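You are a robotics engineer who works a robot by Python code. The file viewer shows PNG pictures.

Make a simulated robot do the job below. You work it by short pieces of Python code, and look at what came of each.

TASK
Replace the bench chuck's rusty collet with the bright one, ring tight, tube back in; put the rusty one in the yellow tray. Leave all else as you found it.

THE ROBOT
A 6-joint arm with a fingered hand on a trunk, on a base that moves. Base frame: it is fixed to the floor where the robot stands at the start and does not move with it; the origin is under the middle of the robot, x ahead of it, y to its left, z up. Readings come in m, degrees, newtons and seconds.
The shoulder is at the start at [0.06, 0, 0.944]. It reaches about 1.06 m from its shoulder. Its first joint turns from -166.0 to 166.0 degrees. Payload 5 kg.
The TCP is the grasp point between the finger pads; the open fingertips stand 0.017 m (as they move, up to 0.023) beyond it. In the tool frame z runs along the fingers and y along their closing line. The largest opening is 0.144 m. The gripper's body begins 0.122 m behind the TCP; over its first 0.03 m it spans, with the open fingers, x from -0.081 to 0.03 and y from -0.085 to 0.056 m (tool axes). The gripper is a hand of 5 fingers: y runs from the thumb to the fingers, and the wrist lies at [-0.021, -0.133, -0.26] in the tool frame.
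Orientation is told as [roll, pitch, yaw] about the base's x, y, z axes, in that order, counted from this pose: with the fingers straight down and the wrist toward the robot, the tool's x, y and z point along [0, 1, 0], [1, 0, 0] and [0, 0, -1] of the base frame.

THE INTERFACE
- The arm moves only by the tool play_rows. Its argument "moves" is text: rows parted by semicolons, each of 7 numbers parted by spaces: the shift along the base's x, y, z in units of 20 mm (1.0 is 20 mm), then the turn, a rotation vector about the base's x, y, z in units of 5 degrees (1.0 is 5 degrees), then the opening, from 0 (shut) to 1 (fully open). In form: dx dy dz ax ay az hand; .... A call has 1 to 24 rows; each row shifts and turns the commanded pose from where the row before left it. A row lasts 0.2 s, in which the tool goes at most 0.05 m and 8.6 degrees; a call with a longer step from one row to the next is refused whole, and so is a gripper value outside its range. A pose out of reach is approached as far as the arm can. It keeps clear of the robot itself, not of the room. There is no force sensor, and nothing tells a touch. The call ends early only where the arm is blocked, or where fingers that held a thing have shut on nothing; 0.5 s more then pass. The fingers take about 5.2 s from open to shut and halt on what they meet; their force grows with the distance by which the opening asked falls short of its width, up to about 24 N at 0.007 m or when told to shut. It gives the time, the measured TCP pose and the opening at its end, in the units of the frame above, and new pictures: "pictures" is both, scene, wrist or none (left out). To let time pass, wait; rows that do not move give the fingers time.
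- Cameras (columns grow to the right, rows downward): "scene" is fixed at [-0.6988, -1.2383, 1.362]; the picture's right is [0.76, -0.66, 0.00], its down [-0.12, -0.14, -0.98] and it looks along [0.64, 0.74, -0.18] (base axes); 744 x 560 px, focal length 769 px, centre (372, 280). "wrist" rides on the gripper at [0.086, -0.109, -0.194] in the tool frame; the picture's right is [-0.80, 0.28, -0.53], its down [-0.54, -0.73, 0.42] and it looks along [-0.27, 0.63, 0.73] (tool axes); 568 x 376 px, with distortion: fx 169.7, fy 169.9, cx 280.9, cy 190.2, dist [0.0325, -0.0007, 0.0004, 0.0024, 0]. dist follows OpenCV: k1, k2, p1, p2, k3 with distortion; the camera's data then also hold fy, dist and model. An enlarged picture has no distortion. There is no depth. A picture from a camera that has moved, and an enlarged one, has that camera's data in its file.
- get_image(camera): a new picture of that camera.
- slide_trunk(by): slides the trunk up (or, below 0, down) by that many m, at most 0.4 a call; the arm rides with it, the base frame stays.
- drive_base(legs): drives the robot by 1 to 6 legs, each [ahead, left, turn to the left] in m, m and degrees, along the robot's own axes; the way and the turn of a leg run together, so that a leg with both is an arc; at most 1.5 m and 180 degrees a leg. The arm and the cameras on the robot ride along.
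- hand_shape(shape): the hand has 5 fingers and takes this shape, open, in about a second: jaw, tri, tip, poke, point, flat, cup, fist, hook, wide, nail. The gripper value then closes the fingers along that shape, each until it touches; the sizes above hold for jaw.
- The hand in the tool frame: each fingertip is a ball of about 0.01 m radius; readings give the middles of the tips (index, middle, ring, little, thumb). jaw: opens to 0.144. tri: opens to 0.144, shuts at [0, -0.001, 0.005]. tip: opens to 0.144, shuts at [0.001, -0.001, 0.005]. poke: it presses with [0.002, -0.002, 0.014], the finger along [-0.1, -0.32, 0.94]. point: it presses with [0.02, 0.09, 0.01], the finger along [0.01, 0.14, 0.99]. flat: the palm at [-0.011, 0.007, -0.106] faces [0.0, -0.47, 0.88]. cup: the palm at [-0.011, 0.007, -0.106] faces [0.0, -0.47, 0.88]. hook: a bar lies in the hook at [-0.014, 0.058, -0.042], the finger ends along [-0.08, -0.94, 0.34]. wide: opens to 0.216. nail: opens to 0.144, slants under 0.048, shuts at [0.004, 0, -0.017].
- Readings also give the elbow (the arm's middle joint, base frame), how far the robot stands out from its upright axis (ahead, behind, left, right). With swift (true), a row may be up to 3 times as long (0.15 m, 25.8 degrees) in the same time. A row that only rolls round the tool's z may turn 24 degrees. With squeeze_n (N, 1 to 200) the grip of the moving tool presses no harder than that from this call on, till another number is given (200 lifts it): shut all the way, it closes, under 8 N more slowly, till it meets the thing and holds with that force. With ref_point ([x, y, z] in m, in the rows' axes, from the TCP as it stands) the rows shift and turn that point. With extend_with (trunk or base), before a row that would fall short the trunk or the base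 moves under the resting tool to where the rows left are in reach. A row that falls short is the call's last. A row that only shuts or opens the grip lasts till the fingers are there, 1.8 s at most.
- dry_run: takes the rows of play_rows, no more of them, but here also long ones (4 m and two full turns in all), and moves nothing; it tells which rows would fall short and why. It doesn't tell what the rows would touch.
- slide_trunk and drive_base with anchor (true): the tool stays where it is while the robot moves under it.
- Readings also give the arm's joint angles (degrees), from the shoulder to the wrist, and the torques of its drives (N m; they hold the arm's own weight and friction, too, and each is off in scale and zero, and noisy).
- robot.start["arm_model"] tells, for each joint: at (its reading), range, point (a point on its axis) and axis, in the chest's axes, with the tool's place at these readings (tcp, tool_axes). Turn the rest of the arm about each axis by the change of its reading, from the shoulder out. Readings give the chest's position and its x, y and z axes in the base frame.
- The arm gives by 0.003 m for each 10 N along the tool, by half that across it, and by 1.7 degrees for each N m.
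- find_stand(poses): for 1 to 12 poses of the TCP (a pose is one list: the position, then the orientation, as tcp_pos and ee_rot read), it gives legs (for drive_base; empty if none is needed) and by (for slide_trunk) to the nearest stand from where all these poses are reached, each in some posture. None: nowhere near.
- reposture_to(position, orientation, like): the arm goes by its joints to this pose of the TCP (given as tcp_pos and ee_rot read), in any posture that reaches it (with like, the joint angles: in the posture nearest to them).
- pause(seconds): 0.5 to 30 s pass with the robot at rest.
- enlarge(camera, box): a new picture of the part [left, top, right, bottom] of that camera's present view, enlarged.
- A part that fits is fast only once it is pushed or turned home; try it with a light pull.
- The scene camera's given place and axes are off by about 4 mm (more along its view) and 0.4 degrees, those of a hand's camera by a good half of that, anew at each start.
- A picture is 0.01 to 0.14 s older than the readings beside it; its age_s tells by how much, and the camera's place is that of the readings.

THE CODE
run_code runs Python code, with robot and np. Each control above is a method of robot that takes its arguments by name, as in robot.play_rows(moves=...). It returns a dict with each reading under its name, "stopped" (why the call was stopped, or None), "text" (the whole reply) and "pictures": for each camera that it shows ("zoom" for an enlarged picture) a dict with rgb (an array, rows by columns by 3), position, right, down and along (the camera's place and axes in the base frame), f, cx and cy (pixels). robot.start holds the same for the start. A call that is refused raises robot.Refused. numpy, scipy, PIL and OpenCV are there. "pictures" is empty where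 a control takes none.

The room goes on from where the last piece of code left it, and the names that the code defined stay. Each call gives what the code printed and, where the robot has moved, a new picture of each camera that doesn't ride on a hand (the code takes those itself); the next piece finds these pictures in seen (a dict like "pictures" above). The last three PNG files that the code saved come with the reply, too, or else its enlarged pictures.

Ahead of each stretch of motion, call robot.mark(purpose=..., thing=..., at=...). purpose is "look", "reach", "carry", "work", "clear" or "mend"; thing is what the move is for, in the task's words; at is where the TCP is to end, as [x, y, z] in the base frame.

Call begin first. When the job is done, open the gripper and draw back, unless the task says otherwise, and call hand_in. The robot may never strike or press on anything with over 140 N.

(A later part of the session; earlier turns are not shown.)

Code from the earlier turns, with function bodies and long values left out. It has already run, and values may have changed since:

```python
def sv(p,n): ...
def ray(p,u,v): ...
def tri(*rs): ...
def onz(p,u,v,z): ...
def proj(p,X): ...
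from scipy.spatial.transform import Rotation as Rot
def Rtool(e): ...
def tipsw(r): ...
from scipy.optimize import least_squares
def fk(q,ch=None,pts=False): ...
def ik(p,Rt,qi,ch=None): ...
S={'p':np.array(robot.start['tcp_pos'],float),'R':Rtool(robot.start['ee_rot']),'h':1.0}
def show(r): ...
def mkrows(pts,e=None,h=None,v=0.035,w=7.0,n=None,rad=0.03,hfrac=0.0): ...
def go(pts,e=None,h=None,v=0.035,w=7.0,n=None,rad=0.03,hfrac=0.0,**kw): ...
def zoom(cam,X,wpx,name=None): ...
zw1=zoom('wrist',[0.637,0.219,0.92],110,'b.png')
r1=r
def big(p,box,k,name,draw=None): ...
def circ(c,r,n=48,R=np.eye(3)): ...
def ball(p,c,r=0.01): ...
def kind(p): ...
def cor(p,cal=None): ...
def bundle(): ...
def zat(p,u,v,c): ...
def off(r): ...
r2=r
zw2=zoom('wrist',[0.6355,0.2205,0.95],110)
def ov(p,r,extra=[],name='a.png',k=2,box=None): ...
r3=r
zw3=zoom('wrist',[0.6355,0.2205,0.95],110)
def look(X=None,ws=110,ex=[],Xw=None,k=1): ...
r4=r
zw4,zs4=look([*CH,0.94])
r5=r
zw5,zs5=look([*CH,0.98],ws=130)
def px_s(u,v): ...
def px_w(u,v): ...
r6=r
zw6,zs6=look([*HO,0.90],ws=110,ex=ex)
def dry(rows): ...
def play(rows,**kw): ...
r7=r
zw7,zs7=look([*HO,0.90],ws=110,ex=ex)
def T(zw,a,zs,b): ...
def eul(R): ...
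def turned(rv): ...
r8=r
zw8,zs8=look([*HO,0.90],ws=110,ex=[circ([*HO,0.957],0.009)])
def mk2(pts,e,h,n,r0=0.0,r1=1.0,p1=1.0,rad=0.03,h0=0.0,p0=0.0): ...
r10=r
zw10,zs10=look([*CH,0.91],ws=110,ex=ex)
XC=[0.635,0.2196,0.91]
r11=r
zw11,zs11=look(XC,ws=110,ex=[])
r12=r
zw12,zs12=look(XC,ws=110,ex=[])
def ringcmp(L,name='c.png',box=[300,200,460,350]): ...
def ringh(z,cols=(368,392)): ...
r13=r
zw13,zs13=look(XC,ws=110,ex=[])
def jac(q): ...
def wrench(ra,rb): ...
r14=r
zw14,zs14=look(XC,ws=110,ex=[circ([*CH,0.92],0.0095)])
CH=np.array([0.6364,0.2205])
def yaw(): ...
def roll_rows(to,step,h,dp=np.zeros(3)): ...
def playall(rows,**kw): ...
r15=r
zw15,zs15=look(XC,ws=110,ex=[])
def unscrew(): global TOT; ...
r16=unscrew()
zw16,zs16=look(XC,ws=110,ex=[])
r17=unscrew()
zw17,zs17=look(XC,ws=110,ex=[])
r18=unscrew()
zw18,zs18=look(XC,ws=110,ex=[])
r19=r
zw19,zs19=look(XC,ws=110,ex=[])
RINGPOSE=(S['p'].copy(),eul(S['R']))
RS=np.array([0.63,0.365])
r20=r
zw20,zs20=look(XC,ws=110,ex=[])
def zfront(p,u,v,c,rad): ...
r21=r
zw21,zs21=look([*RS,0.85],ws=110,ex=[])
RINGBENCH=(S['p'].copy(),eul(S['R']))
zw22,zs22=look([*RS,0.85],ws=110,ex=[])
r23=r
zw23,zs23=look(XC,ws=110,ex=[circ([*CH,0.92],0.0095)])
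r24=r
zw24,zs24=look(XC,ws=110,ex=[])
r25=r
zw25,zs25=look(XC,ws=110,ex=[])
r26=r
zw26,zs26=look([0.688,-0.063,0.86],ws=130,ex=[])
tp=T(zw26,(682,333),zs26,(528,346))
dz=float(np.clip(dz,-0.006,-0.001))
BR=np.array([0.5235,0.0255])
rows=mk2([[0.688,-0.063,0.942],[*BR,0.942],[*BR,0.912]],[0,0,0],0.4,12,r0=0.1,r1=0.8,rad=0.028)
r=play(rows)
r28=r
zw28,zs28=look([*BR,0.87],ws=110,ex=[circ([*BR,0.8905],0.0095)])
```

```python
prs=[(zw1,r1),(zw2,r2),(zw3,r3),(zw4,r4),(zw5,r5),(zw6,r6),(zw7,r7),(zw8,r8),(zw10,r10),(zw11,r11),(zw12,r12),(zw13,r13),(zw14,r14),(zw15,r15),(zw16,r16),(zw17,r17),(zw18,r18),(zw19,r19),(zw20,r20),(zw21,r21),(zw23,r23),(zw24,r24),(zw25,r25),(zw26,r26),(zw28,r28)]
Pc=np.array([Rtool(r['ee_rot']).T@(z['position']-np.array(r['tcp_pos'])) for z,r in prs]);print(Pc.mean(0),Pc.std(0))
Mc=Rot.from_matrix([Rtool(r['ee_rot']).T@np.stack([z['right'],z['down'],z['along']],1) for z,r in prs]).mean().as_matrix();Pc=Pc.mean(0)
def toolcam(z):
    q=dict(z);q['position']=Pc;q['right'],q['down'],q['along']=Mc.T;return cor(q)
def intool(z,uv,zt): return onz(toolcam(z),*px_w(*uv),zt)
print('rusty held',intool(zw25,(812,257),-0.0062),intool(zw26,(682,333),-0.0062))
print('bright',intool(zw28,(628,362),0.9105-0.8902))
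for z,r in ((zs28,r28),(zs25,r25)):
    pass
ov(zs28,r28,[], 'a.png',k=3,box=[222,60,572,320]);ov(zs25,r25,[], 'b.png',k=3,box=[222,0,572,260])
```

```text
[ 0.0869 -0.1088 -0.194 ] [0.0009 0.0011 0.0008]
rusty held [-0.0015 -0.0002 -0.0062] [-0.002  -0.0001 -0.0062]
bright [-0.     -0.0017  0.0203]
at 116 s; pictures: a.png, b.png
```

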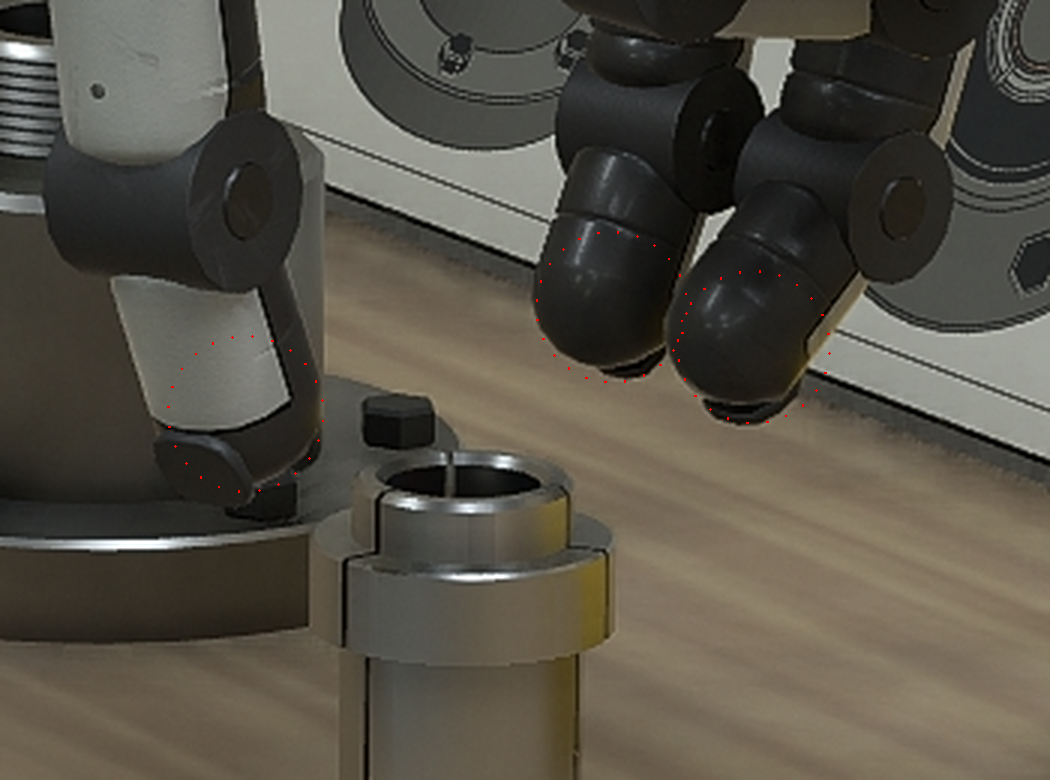

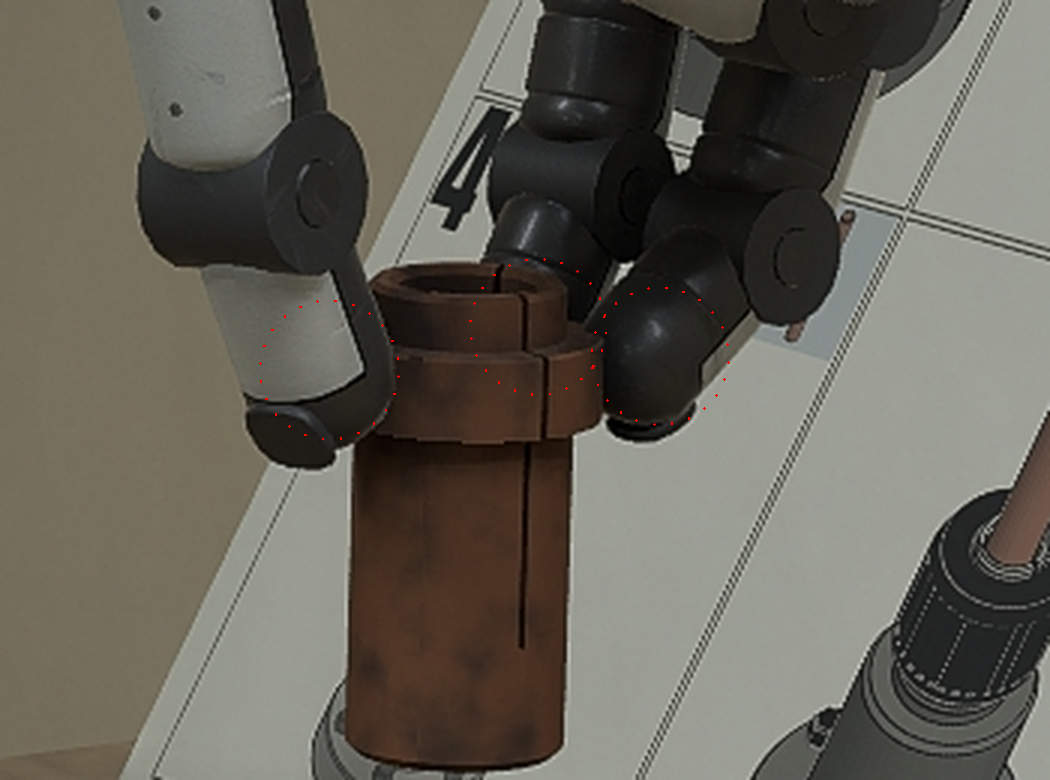

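```python
rows=mkrows([[BR[0]-0.0008,BR[1]+0.0006,0.8825]],h=0.34,v=0.012)+[[0,0,0,0,0,0,0]]
r=play(rows,squeeze_n=14);show(r);off(r);r29=r
zw29,zs29=look([*BR,0.87],ws=110,ex=[])
```

```text
!! joints allow a turn about the tool's z of: [0.0, 0.0]
{'stopped': None, 'time_s': 118.7, 'tcp_pos': [0.5224, 0.026, 0.8808], 'ee_rot': [0.1, 0.3, 0.1], 'finger_gap': 0.0299}
tips [[0.0123, 0.0252, 0.0063], [-0.0129, 0.0258, 0.0058], [-0.0345, -0.0101, -0.0846], [-0.0509, -0.0102, -0.0936], [0.0008, -0.0271, 0.0038]]
q [-0.7, -14.9, 0.0, 132.2, -8.3, 30.1, -6.5] tau [0.97, -14.33, -0.43, -16.34, 0.1, -2.06, 0.1] chest [0.001, -0.0001, 0.9439]
cmd [0.5227 0.0261 0.8825] meas-cmd [-0.0003 -0.0001 -0.0017]
at 119 s; pictures: scene, a.png, b.png
```

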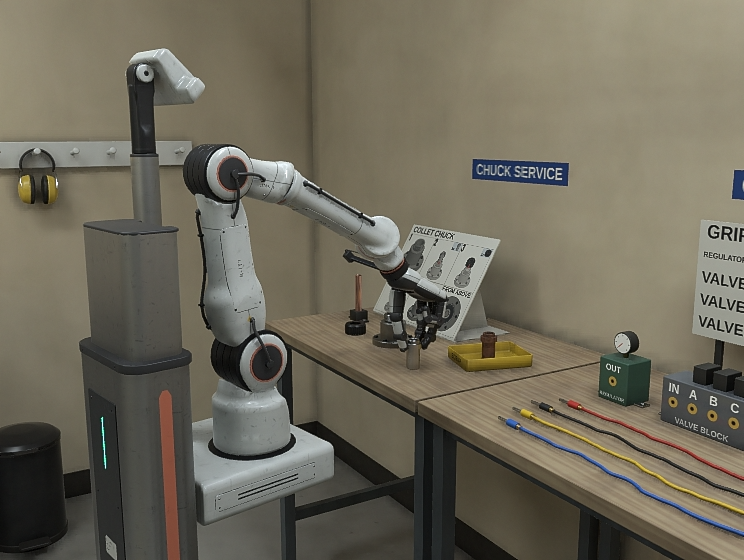

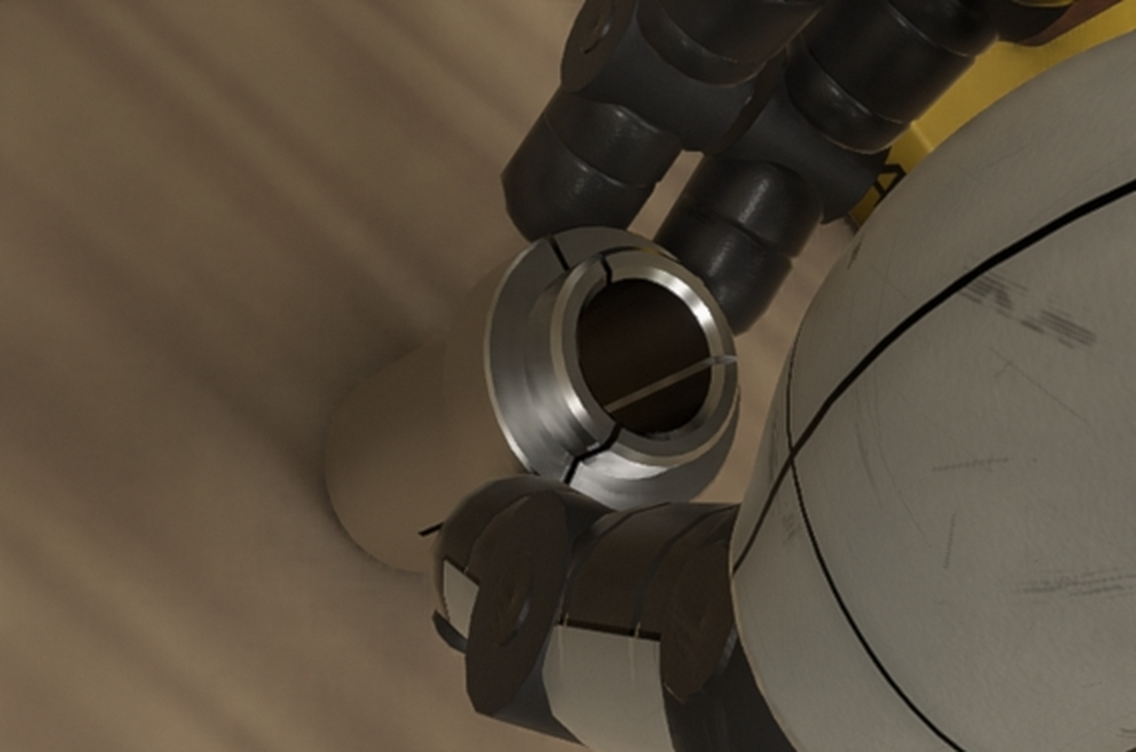

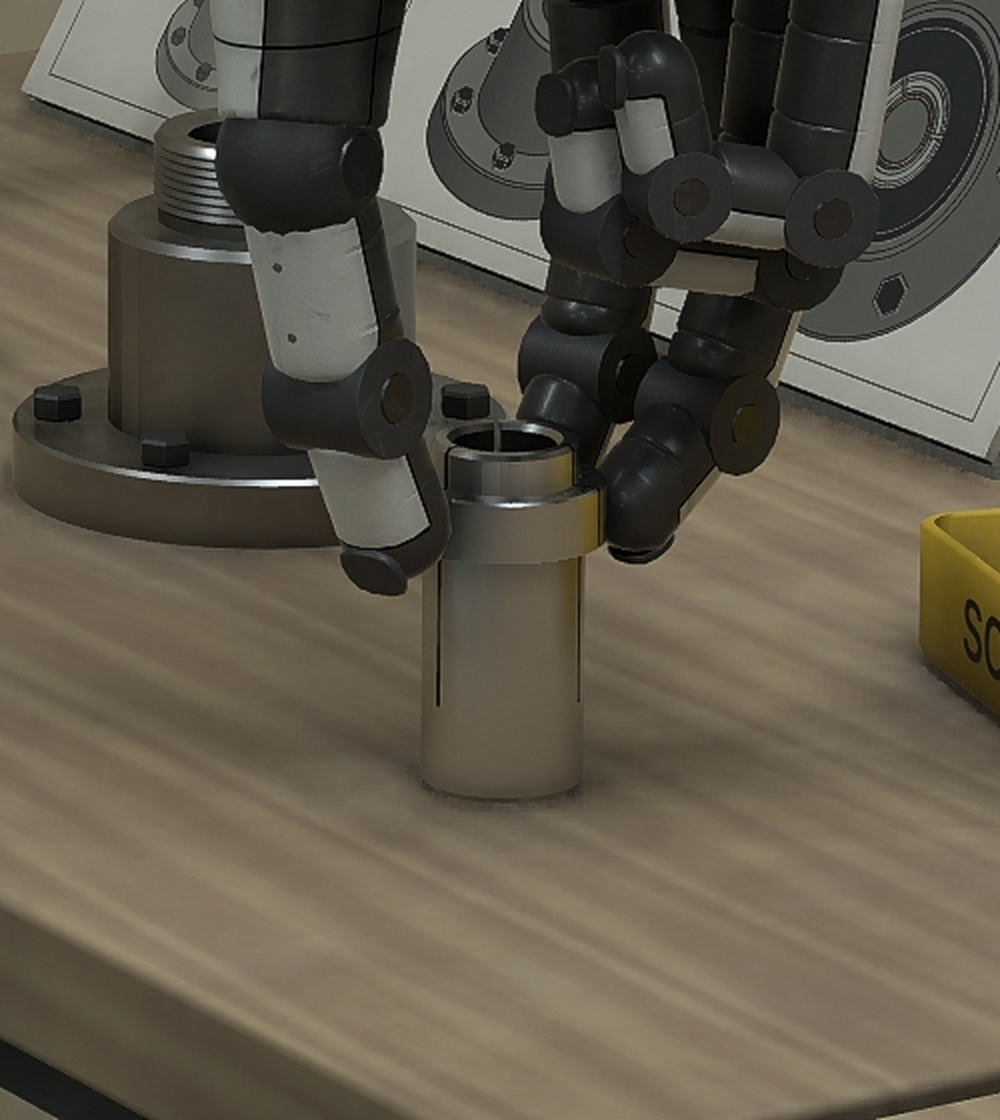

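```python
robot.mark(purpose='carry',thing='bright collet',at=[*CH,0.912])
r=go([[BR[0],BR[1]+0.002,0.94],[0.60,0.16,0.992],[*CH,0.992],[*CH,0.9695]],v=0.03,rad=0.04);off(r);r30=r
zw30,zs30=look(XC,ws=100,ex=[],Xw=[*CH,0.925])
```

```text
!! joints allow a turn about the tool's z of: [100.0, -130.0]
{'stopped': None, 'time_s': 122.0, 'tcp_pos': [0.6385, 0.2221, 0.9679], 'ee_rot': [0.0, 0.4, 0.0], 'finger_gap': 0.0296}
tips [[0.0123, 0.0252, 0.0063], [-0.0123, 0.0245, 0.0061], [-0.0355, -0.0072, -0.0934], [-0.0516, -0.0084, -0.0997], [0.0008, -0.0271, 0.0038]]
q [-24.2, 6.7, 0.0, 97.3, -33.9, 50.9, 21.6] tau [0.75, -26.31, -0.26, -18.74, -0.82, -2.22, 0.1] chest [0.0011, 0.0024, 0.9439]
cmd [0.6364 0.2205 0.9695] meas-cmd [ 0.0021  0.0016 -0.0016]
at 122 s; pictures: scene, a.png, b.png
```

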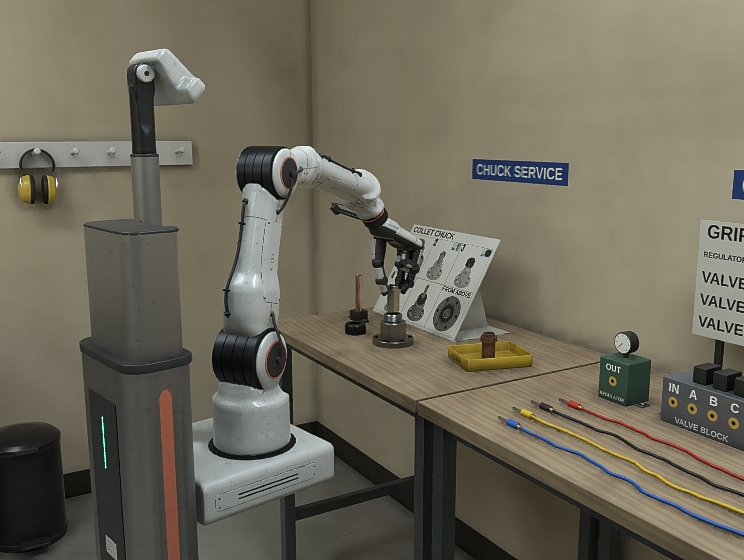

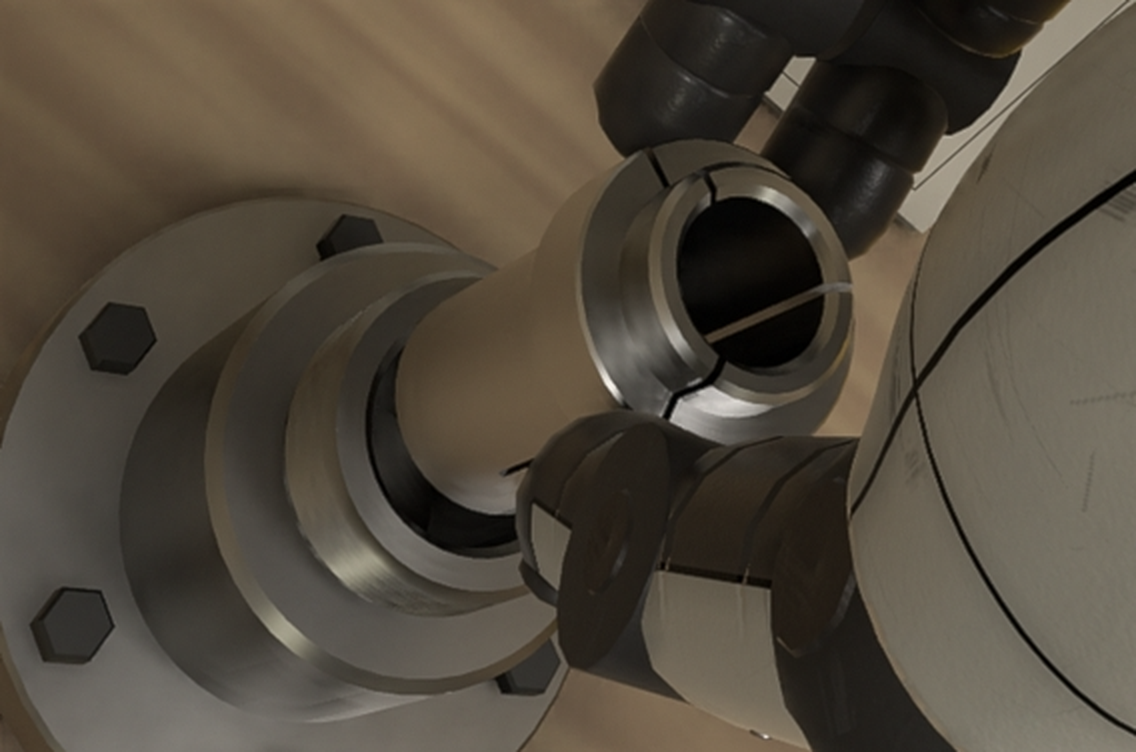

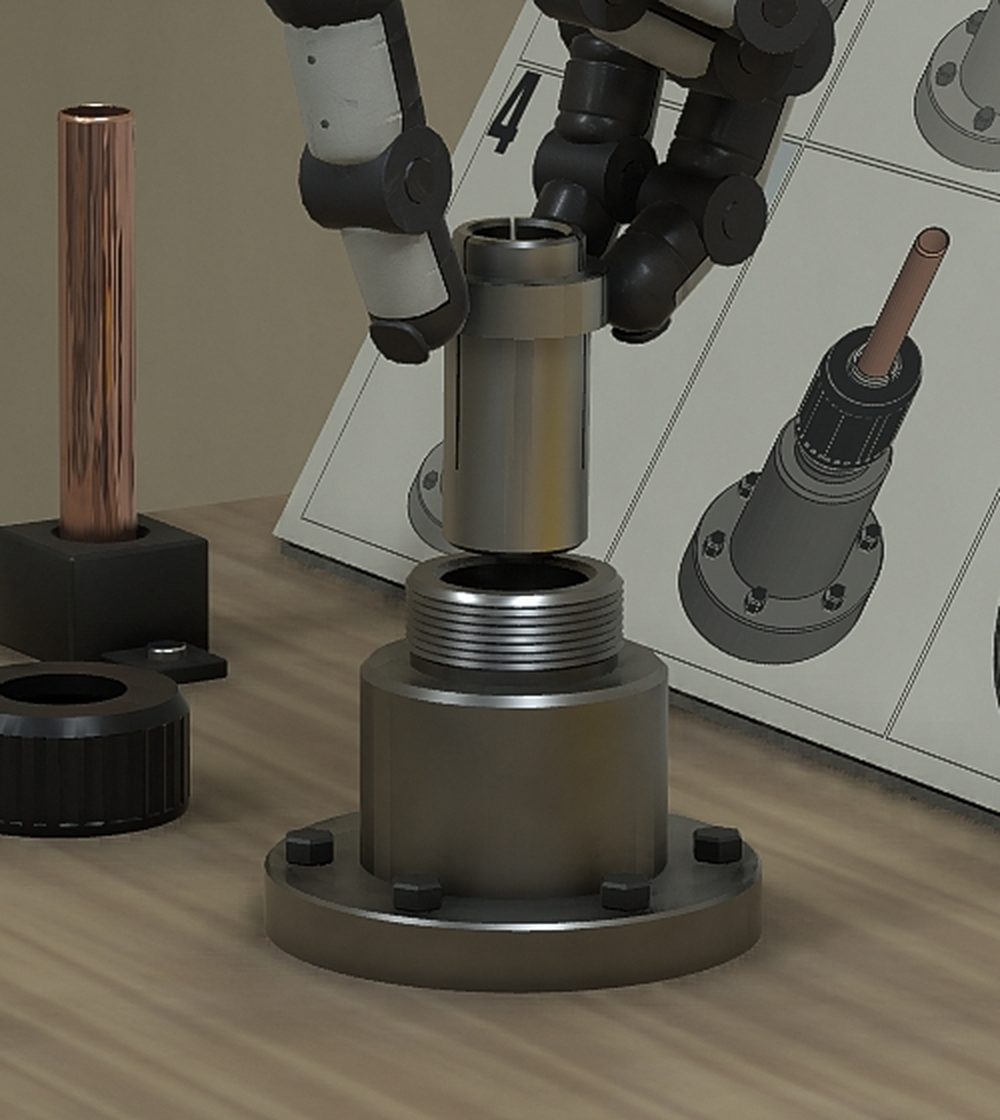

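```python
def fitc(z,pts,h,rad=None):
    P=np.array([onz(cor(z),*px_w(*p),h)[:2] for p in pts])
    s=least_squares(lambda x:np.linalg.norm(P-x[:2],axis=1)-(rad or x[2]),np.r_[CH,0.015]);return s.x,np.abs(s.fun).max()
bo=[(366,425),(372,385),(392,352),(378,482),(405,525),(450,553),(485,558),(515,553)]
cb=[(397,385),(404,345),(404,432),(430,480),(470,508),(505,515)]
zb=zfront(zs30,515,553,CH,0.0155);print(zb)
print('bore',fitc(zw30,bo,0.8997),fitc(zw30,bo,0.8997,0.0163))
print('foot',fitc(zw30,cb,zb),fitc(zw30,cb,zb,0.0156))
print('top',T(zw30,(750,283),zs30,(519,231)))
print('scene lateral',zat(zs30,*px_s(514.5,575),CH),zat(zs30,*px_s(515.5,540),CH),zat(zs30,*px_s(519,231),CH))
```

```text
0.9081
bore (array([0.6347, 0.2208, 0.0177]), np.float64(0.0001893747779486525)) (array([0.6331, 0.2218, 0.015 ]), np.float64(0.0009828745185428839))
foot (array([0.6378, 0.2223, 0.0167]), np.float64(0.00013805870802559642)) (array([0.6366, 0.223 , 0.015 ]), np.float64(0.0004805699369131444))
top (array([0.6367, 0.222 , 0.9758]), [0.0008320374902724697, 0.0008320374902726009])
scene lateral [0.636  0.2209 0.8996] [0.6361 0.2207 0.9074] [0.6363 0.2206 0.9766]
at 122 s; pictures: none, as the robot has not moved
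```

```python
r=play([[-0.06,-0.06,-0.1,0,0,0,0],[-0.04,-0.04,-0.15,0,0,0,0]]);show(r);off(r);r31=r
zw31,zs31=look(XC,ws=100,ex=[],Xw=[*CH,0.925])
```

```text
!! joints allow a turn about the tool's z of: [100.0, -130.0]
{'stopped': None, 'time_s': 122.8, 'tcp_pos': [0.6337, 0.2184, 0.9639], 'ee_rot': [0.1, 0.2, 0.0], 'finger_gap': 0.0296}
tips [[0.0123, 0.0252, 0.0063], [-0.0123, 0.0245, 0.0061], [-0.0355, -0.0072, -0.0934], [-0.0516, -0.0084, -0.0997], [0.0008, -0.0271, 0.0038]]
q [-23.9, 6.0, 0.0, 98.7, -33.7, 49.9, 21.9] tau [0.81, -25.55, -0.5, -19.0, -0.83, -2.17, 0.05] chest [0.001, 0.0024, 0.9439]
cmd [0.6344 0.2185 0.9645] meas-cmd [-0.0007 -0.0001 -0.0006]
at 123 s; pictures: scene, a.png, b.png
```

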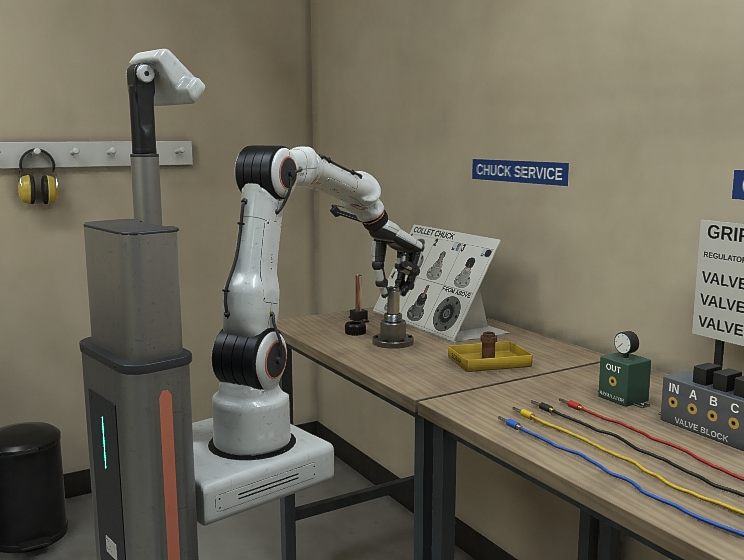

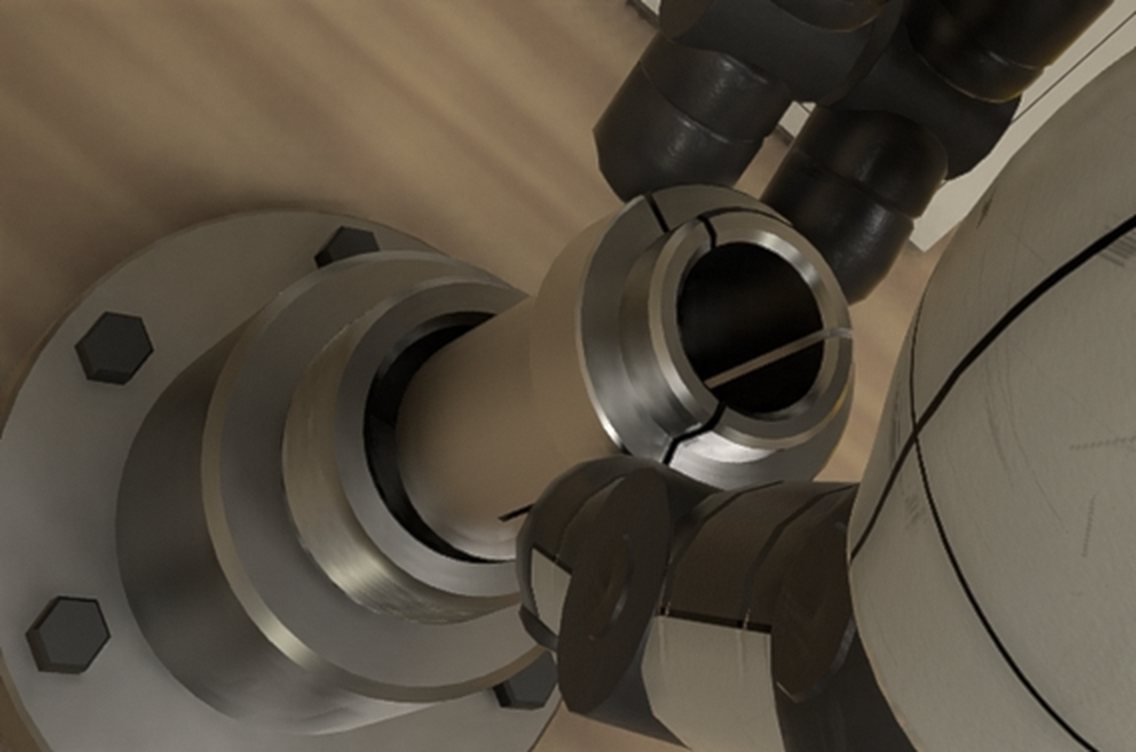

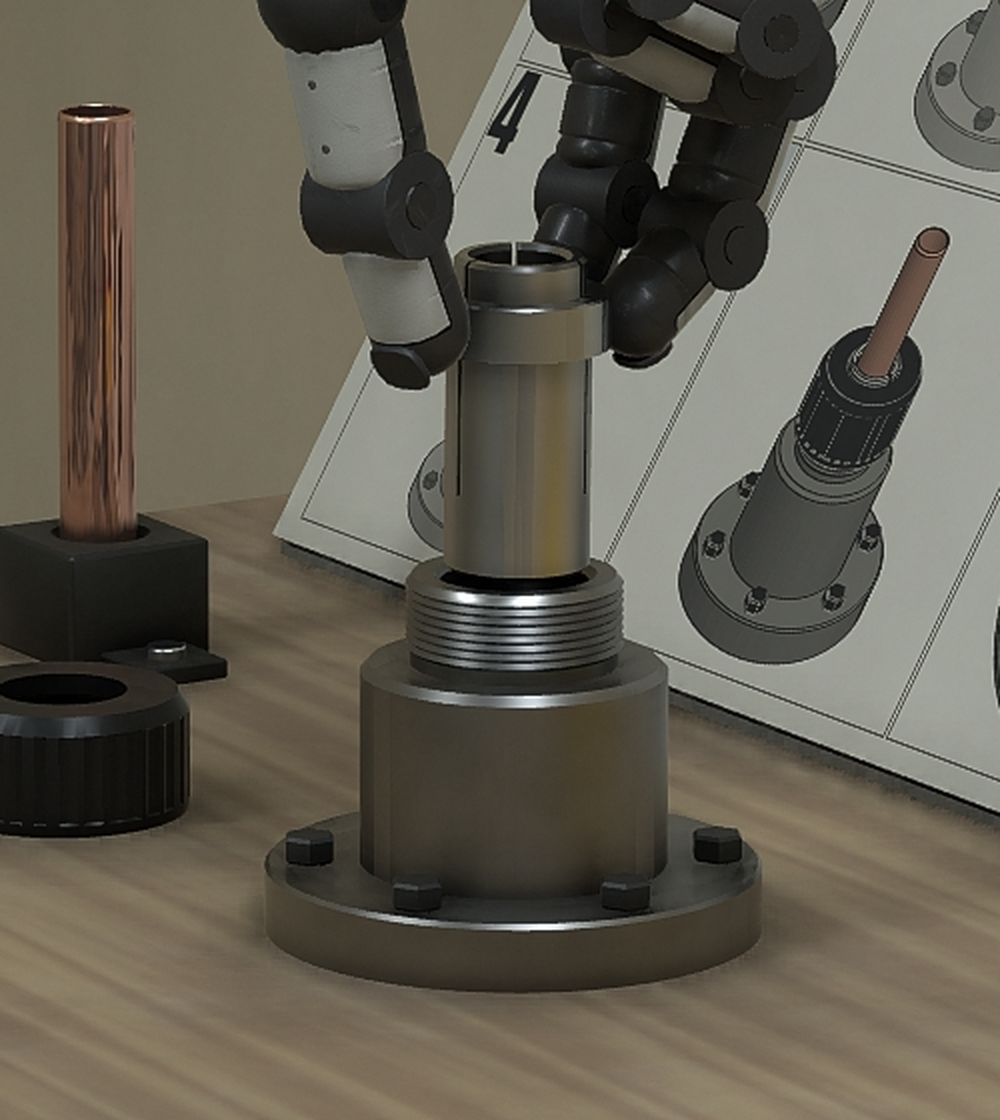

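```python
rows=[[0.015,0.045,-0.05,0,0,0,0],[0,0,-0.1,0,0,0,0],[0,0,-0.15,0,0,0,0],[0,0,-0.2,0,0,0,0],[0,0,-0.15,0,0,0,0]]
r=play(rows);show(r);F=wrench(r,r31);print(F)
if abs(F[2])<5:
    r=go([[S['p'][0]+0.0003,S['p'][1]+0.0002,0.9112]],v=0.01);off(r);print(wrench(r,r23))
r32=r
zw32,zs32=look(XC,ws=100,ex=[],Xw=[*CH,0.915])
```

```text
!! joints allow a turn about the tool's z of: [100.0, -130.0]
{'stopped': None, 'time_s': 124.3, 'tcp_pos': [0.6338, 0.2194, 0.9511], 'ee_rot': [0.1, 0.2, 0.0], 'finger_gap': 0.0302}
tips [[0.0122, 0.0246, 0.0052], [-0.0122, 0.0247, 0.0062], [-0.0355, -0.0072, -0.0934], [-0.0516, -0.0084, -0.0997], [0.0004, -0.0274, 0.0033]]
q [-24.0, 6.4, 0.0, 100.0, -34.0, 48.0, 23.6] tau [0.93, -26.23, -0.64, -17.89, -0.69, -1.94, 0.0] chest [0.0012, 0.0025, 0.9439]
[-1.67 -0.62 -0.15  0.14 -0.08  0.09]
!! joints allow a turn about the tool's z of: [110.0, -130.0]
{'stopped': None, 'time_s': 125.9, 'tcp_pos': [0.6355, 0.2209, 0.9159], 'ee_rot': [0.2, -0.2, 0.1], 'finger_gap': 0.0307}
tips [[0.0119, 0.0235, 0.0047], [-0.0131, 0.0246, 0.0045], [-0.0355, -0.0072, -0.0934], [-0.0516, -0.0084, -0.0997], [0.0003, -0.0283, 0.0037]]
q [-24.0, 7.9, 0.0, 103.5, -34.9, 42.1, 28.4] tau [2.74, -20.39, -0.65, -11.78, -0.82, -0.28, -0.13] chest [0.0007, 0.0025, 0.9441]
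cmd [0.635  0.2196 0.9112] meas-cmd [0.0005 0.0013 0.0047]
[-1.92 -4.21 -7.55  0.18  0.15 -0.01]
at 126 s; pictures: scene, a.png, b.png
```

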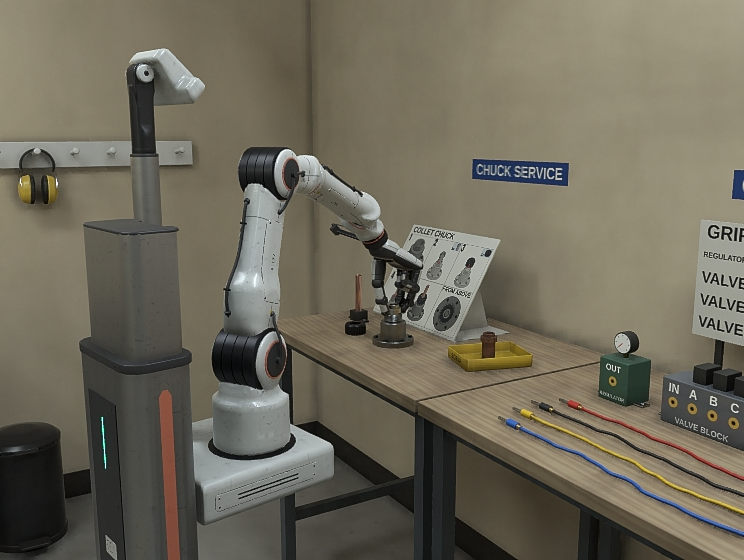

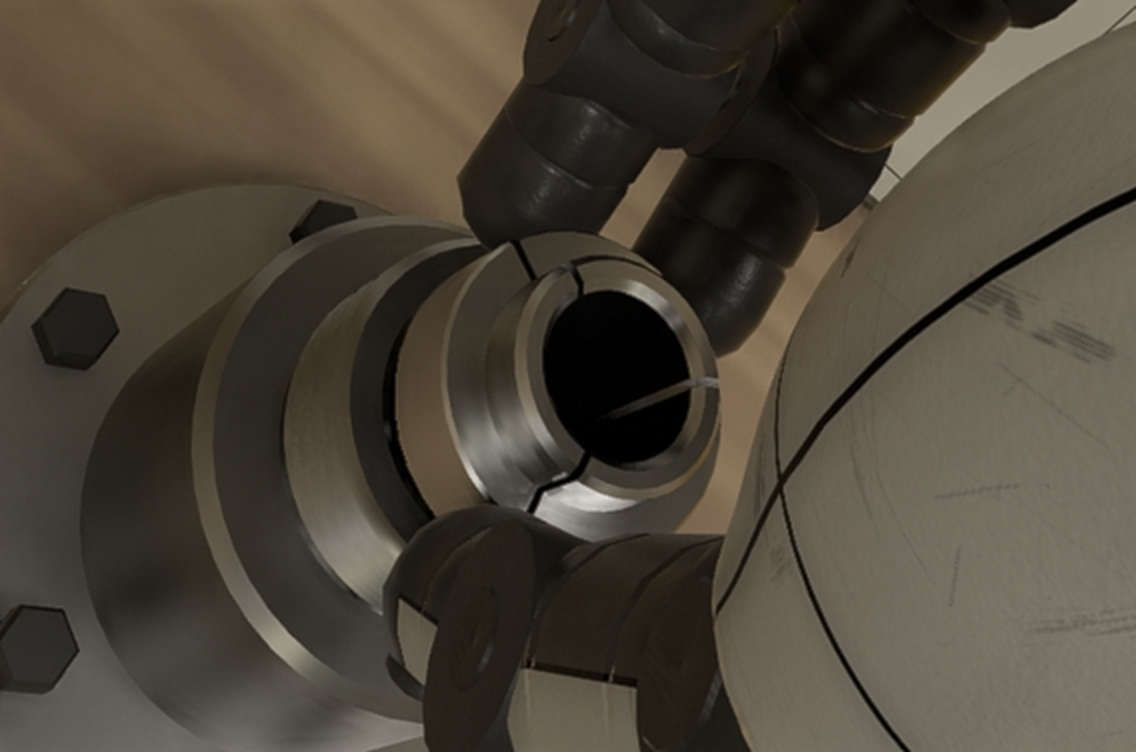

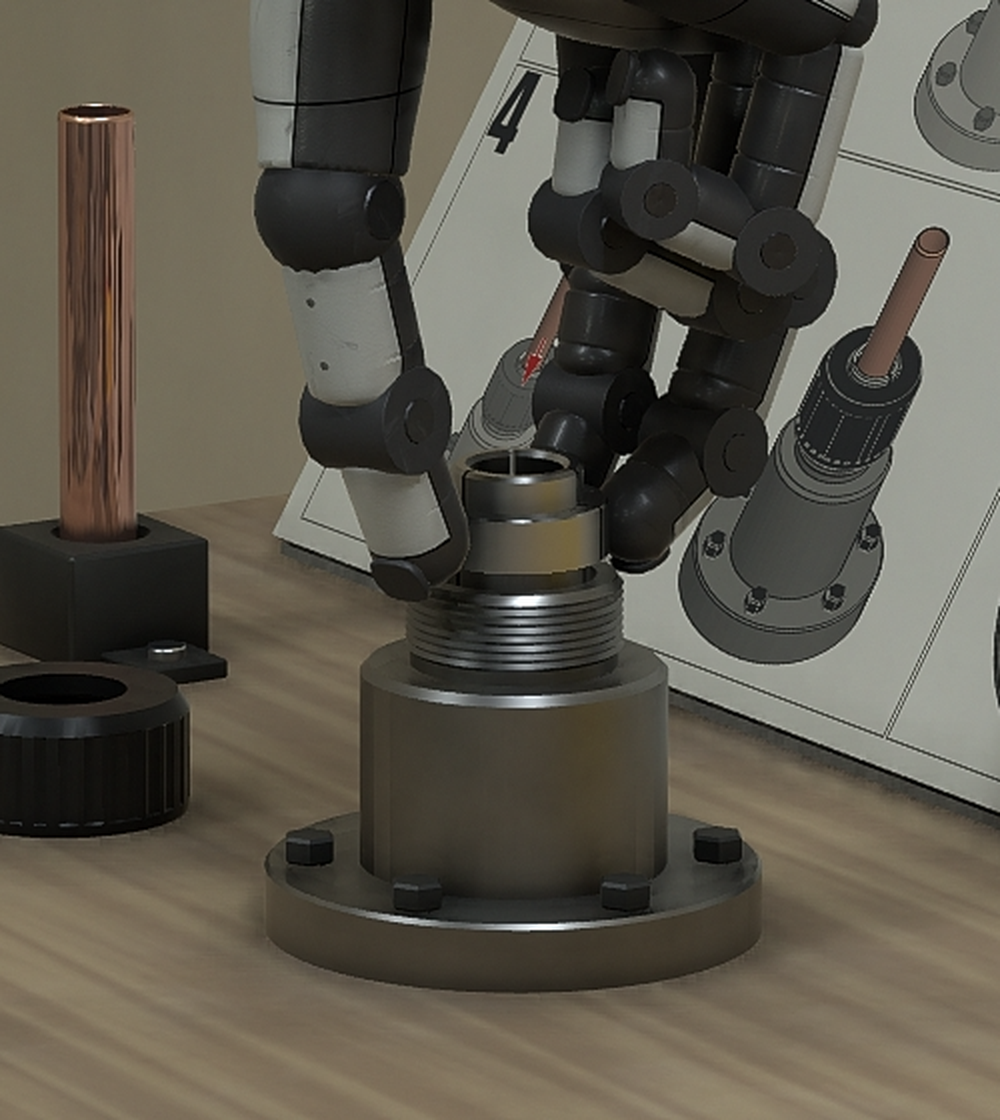

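```python
robot.mark(purpose='clear',thing='bright collet',at=[0.6355,0.2205,0.9145])
r=play([[0.02,0.04,0.15,0,0,0,0],[0,0,0,0,0,0,0.38]]);show(r);off(r);r33=r;print(wrench(r,r23))
zw33,zs33=look(XC,ws=100,ex=[],Xw=[*CH,0.915]);ringcmp([zs23,zs33])
```

```text
!! joints allow a turn about the tool's z of: [110.0, -130.0]
{'stopped': None, 'time_s': 127.8, 'tcp_pos': [0.6358, 0.2198, 0.9143], 'ee_rot': [0.1, 0.4, 0.1], 'finger_gap': 0.0544}
tips [[0.013, 0.0372, 0.0066], [-0.012, 0.038, 0.006], [-0.0346, -0.0097, -0.0795], [-0.0507, -0.0131, -0.0886], [-0.0005, -0.0391, 0.0041]]
q [-24.0, 8.1, 0.0, 103.4, -34.8, 42.6, 28.1] tau [0.76, -24.71, -0.58, -16.88, -0.69, -1.85, 0.08] chest [0.001, 0.0024, 0.9439]
cmd [0.6354 0.2204 0.9142] meas-cmd [ 0.0004 -0.0006  0.0001]
[ 0.36 -0.31 -0.55  0.11  0.14  0.08]
at 128 s; pictures: scene, a.png, b.png, c.png
```

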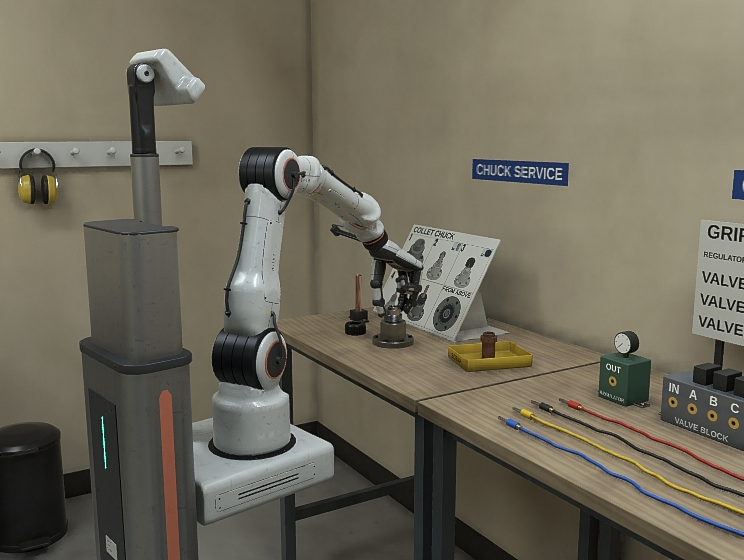

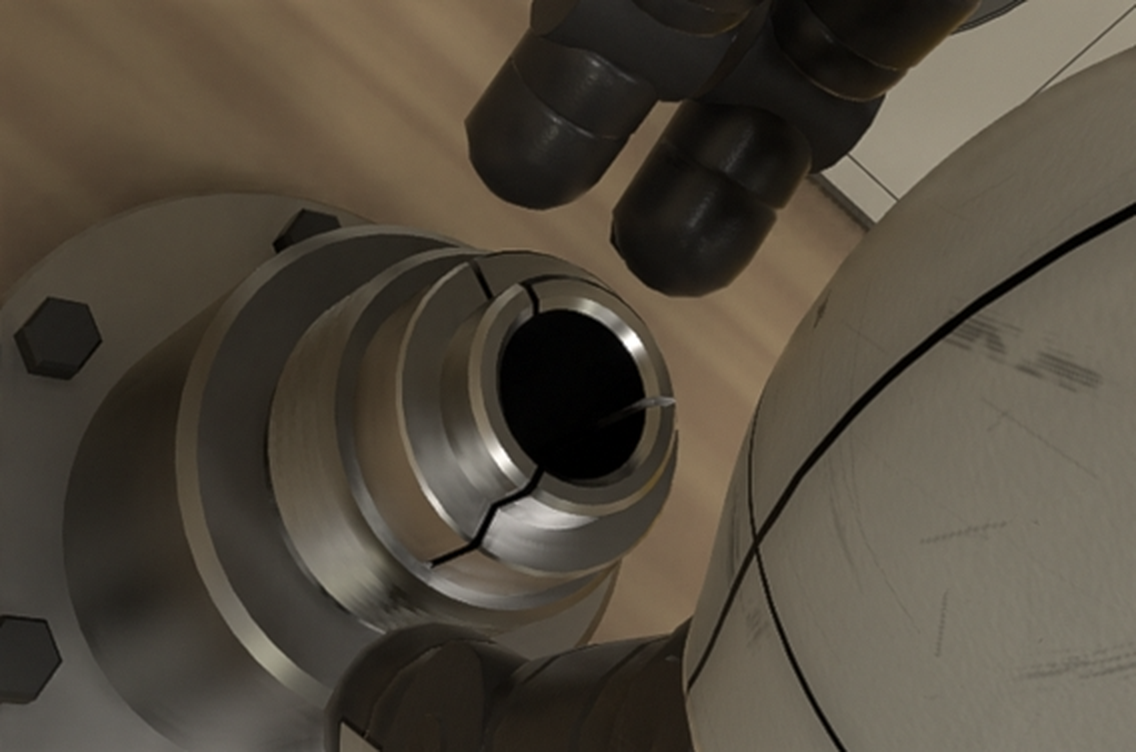

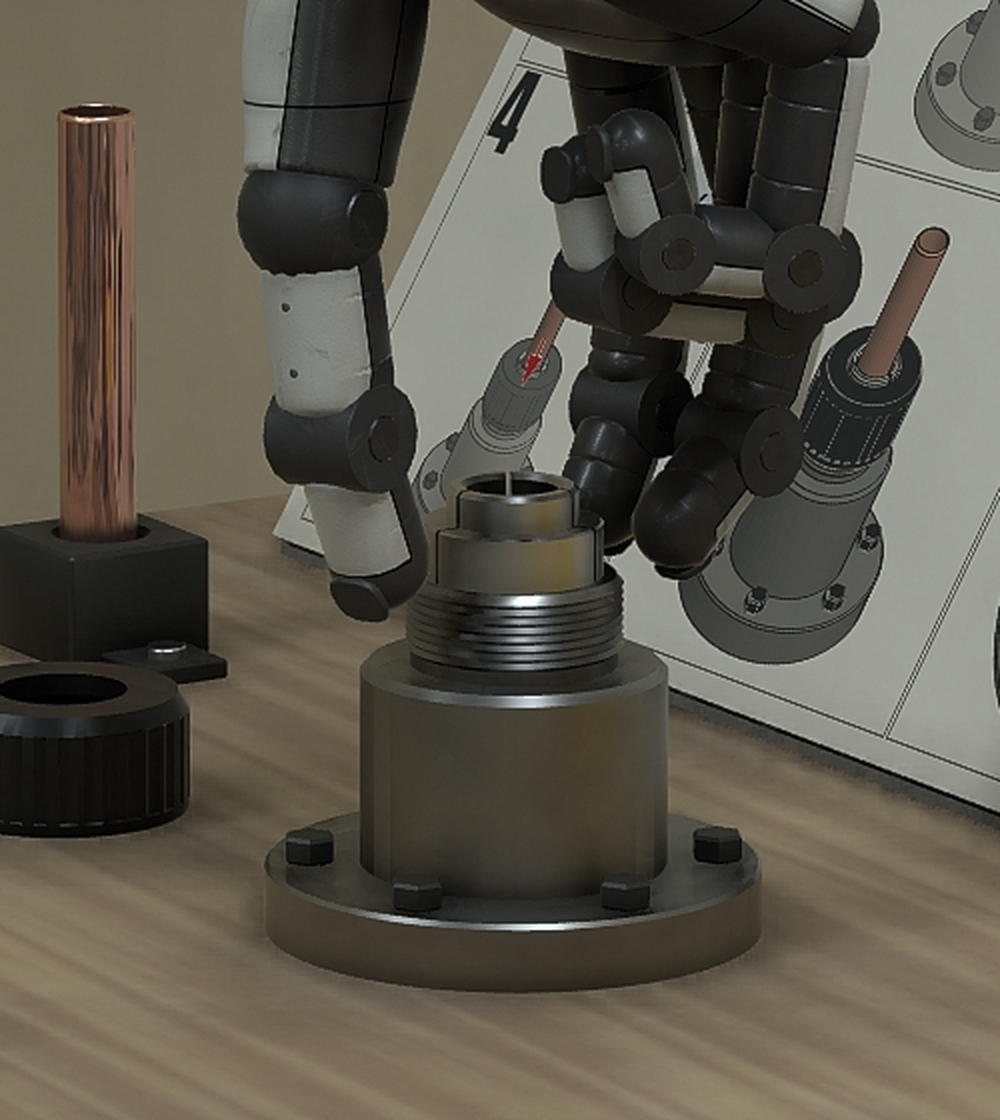

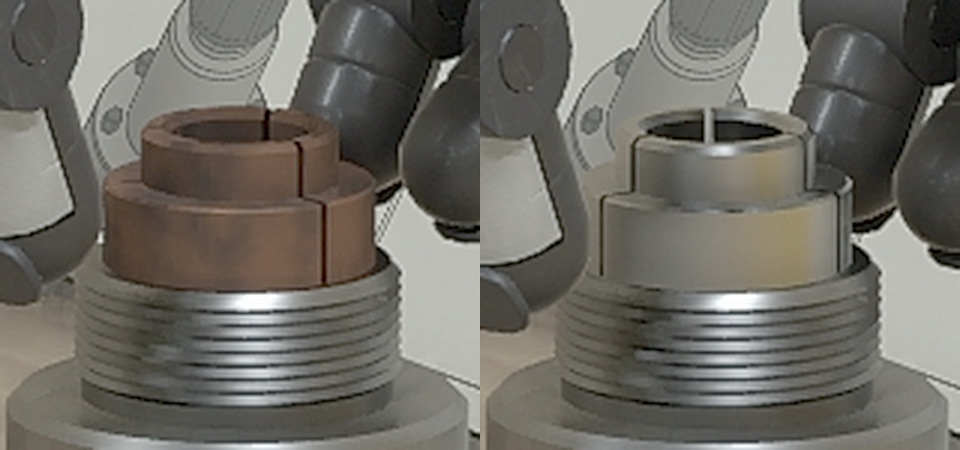

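```python
robot.mark(purpose='reach',thing='ring',at=[*RS,0.842])
print(RINGBENCH,RINGPOSE)
r=go([[*CH,0.962],[0.633,0.30,0.962],[*RS,0.925],[*RS,0.8428]],h=0.5,v=0.028,rad=0.03);off(r);r34=r
zw34,zs34=look([*RS,0.85],ws=110,ex=[])
big(zw22,[0,0,568,376],2,'c.png');print(zw22['cx'],zw22['cy'],zw34['cx'],zw34['cy'],zw21['cx'],zw21['cy'])
```

```text
(array([0.63  , 0.365 , 0.8422]), array([-0.,  0.,  0.])) (array([0.6364, 0.2205, 0.9189]), array([-0.,  0.,  0.]))
!! joints allow a turn about the tool's z of: [90.0, -20.0]
{'stopped': None, 'time_s': 130.6, 'tcp_pos': [0.63, 0.3665, 0.8421], 'ee_rot': [0.1, 0.4, 0.1], 'finger_gap': 0.0684}
tips [[0.0125, 0.0462, 0.006], [-0.0114, 0.0458, 0.0061], [-0.0352, -0.0099, -0.0787], [-0.0504, -0.0119, -0.0882], [0.0006, -0.047, 0.0042]]
q [-38.1, 22.7, 0.0, 94.4, -47.8, 44.5, 50.5] tau [0.41, -30.12, -0.58, -15.99, -1.19, -1.45, 0.09] chest [0.0011, 0.0029, 0.9439]
cmd [0.63   0.365  0.8428] meas-cmd [ 0.      0.0015 -0.0007]
273.7 11.7 273.7 1.4 284.1 11.7
at 131 s; pictures: scene, a.png, b.png, c.png
```

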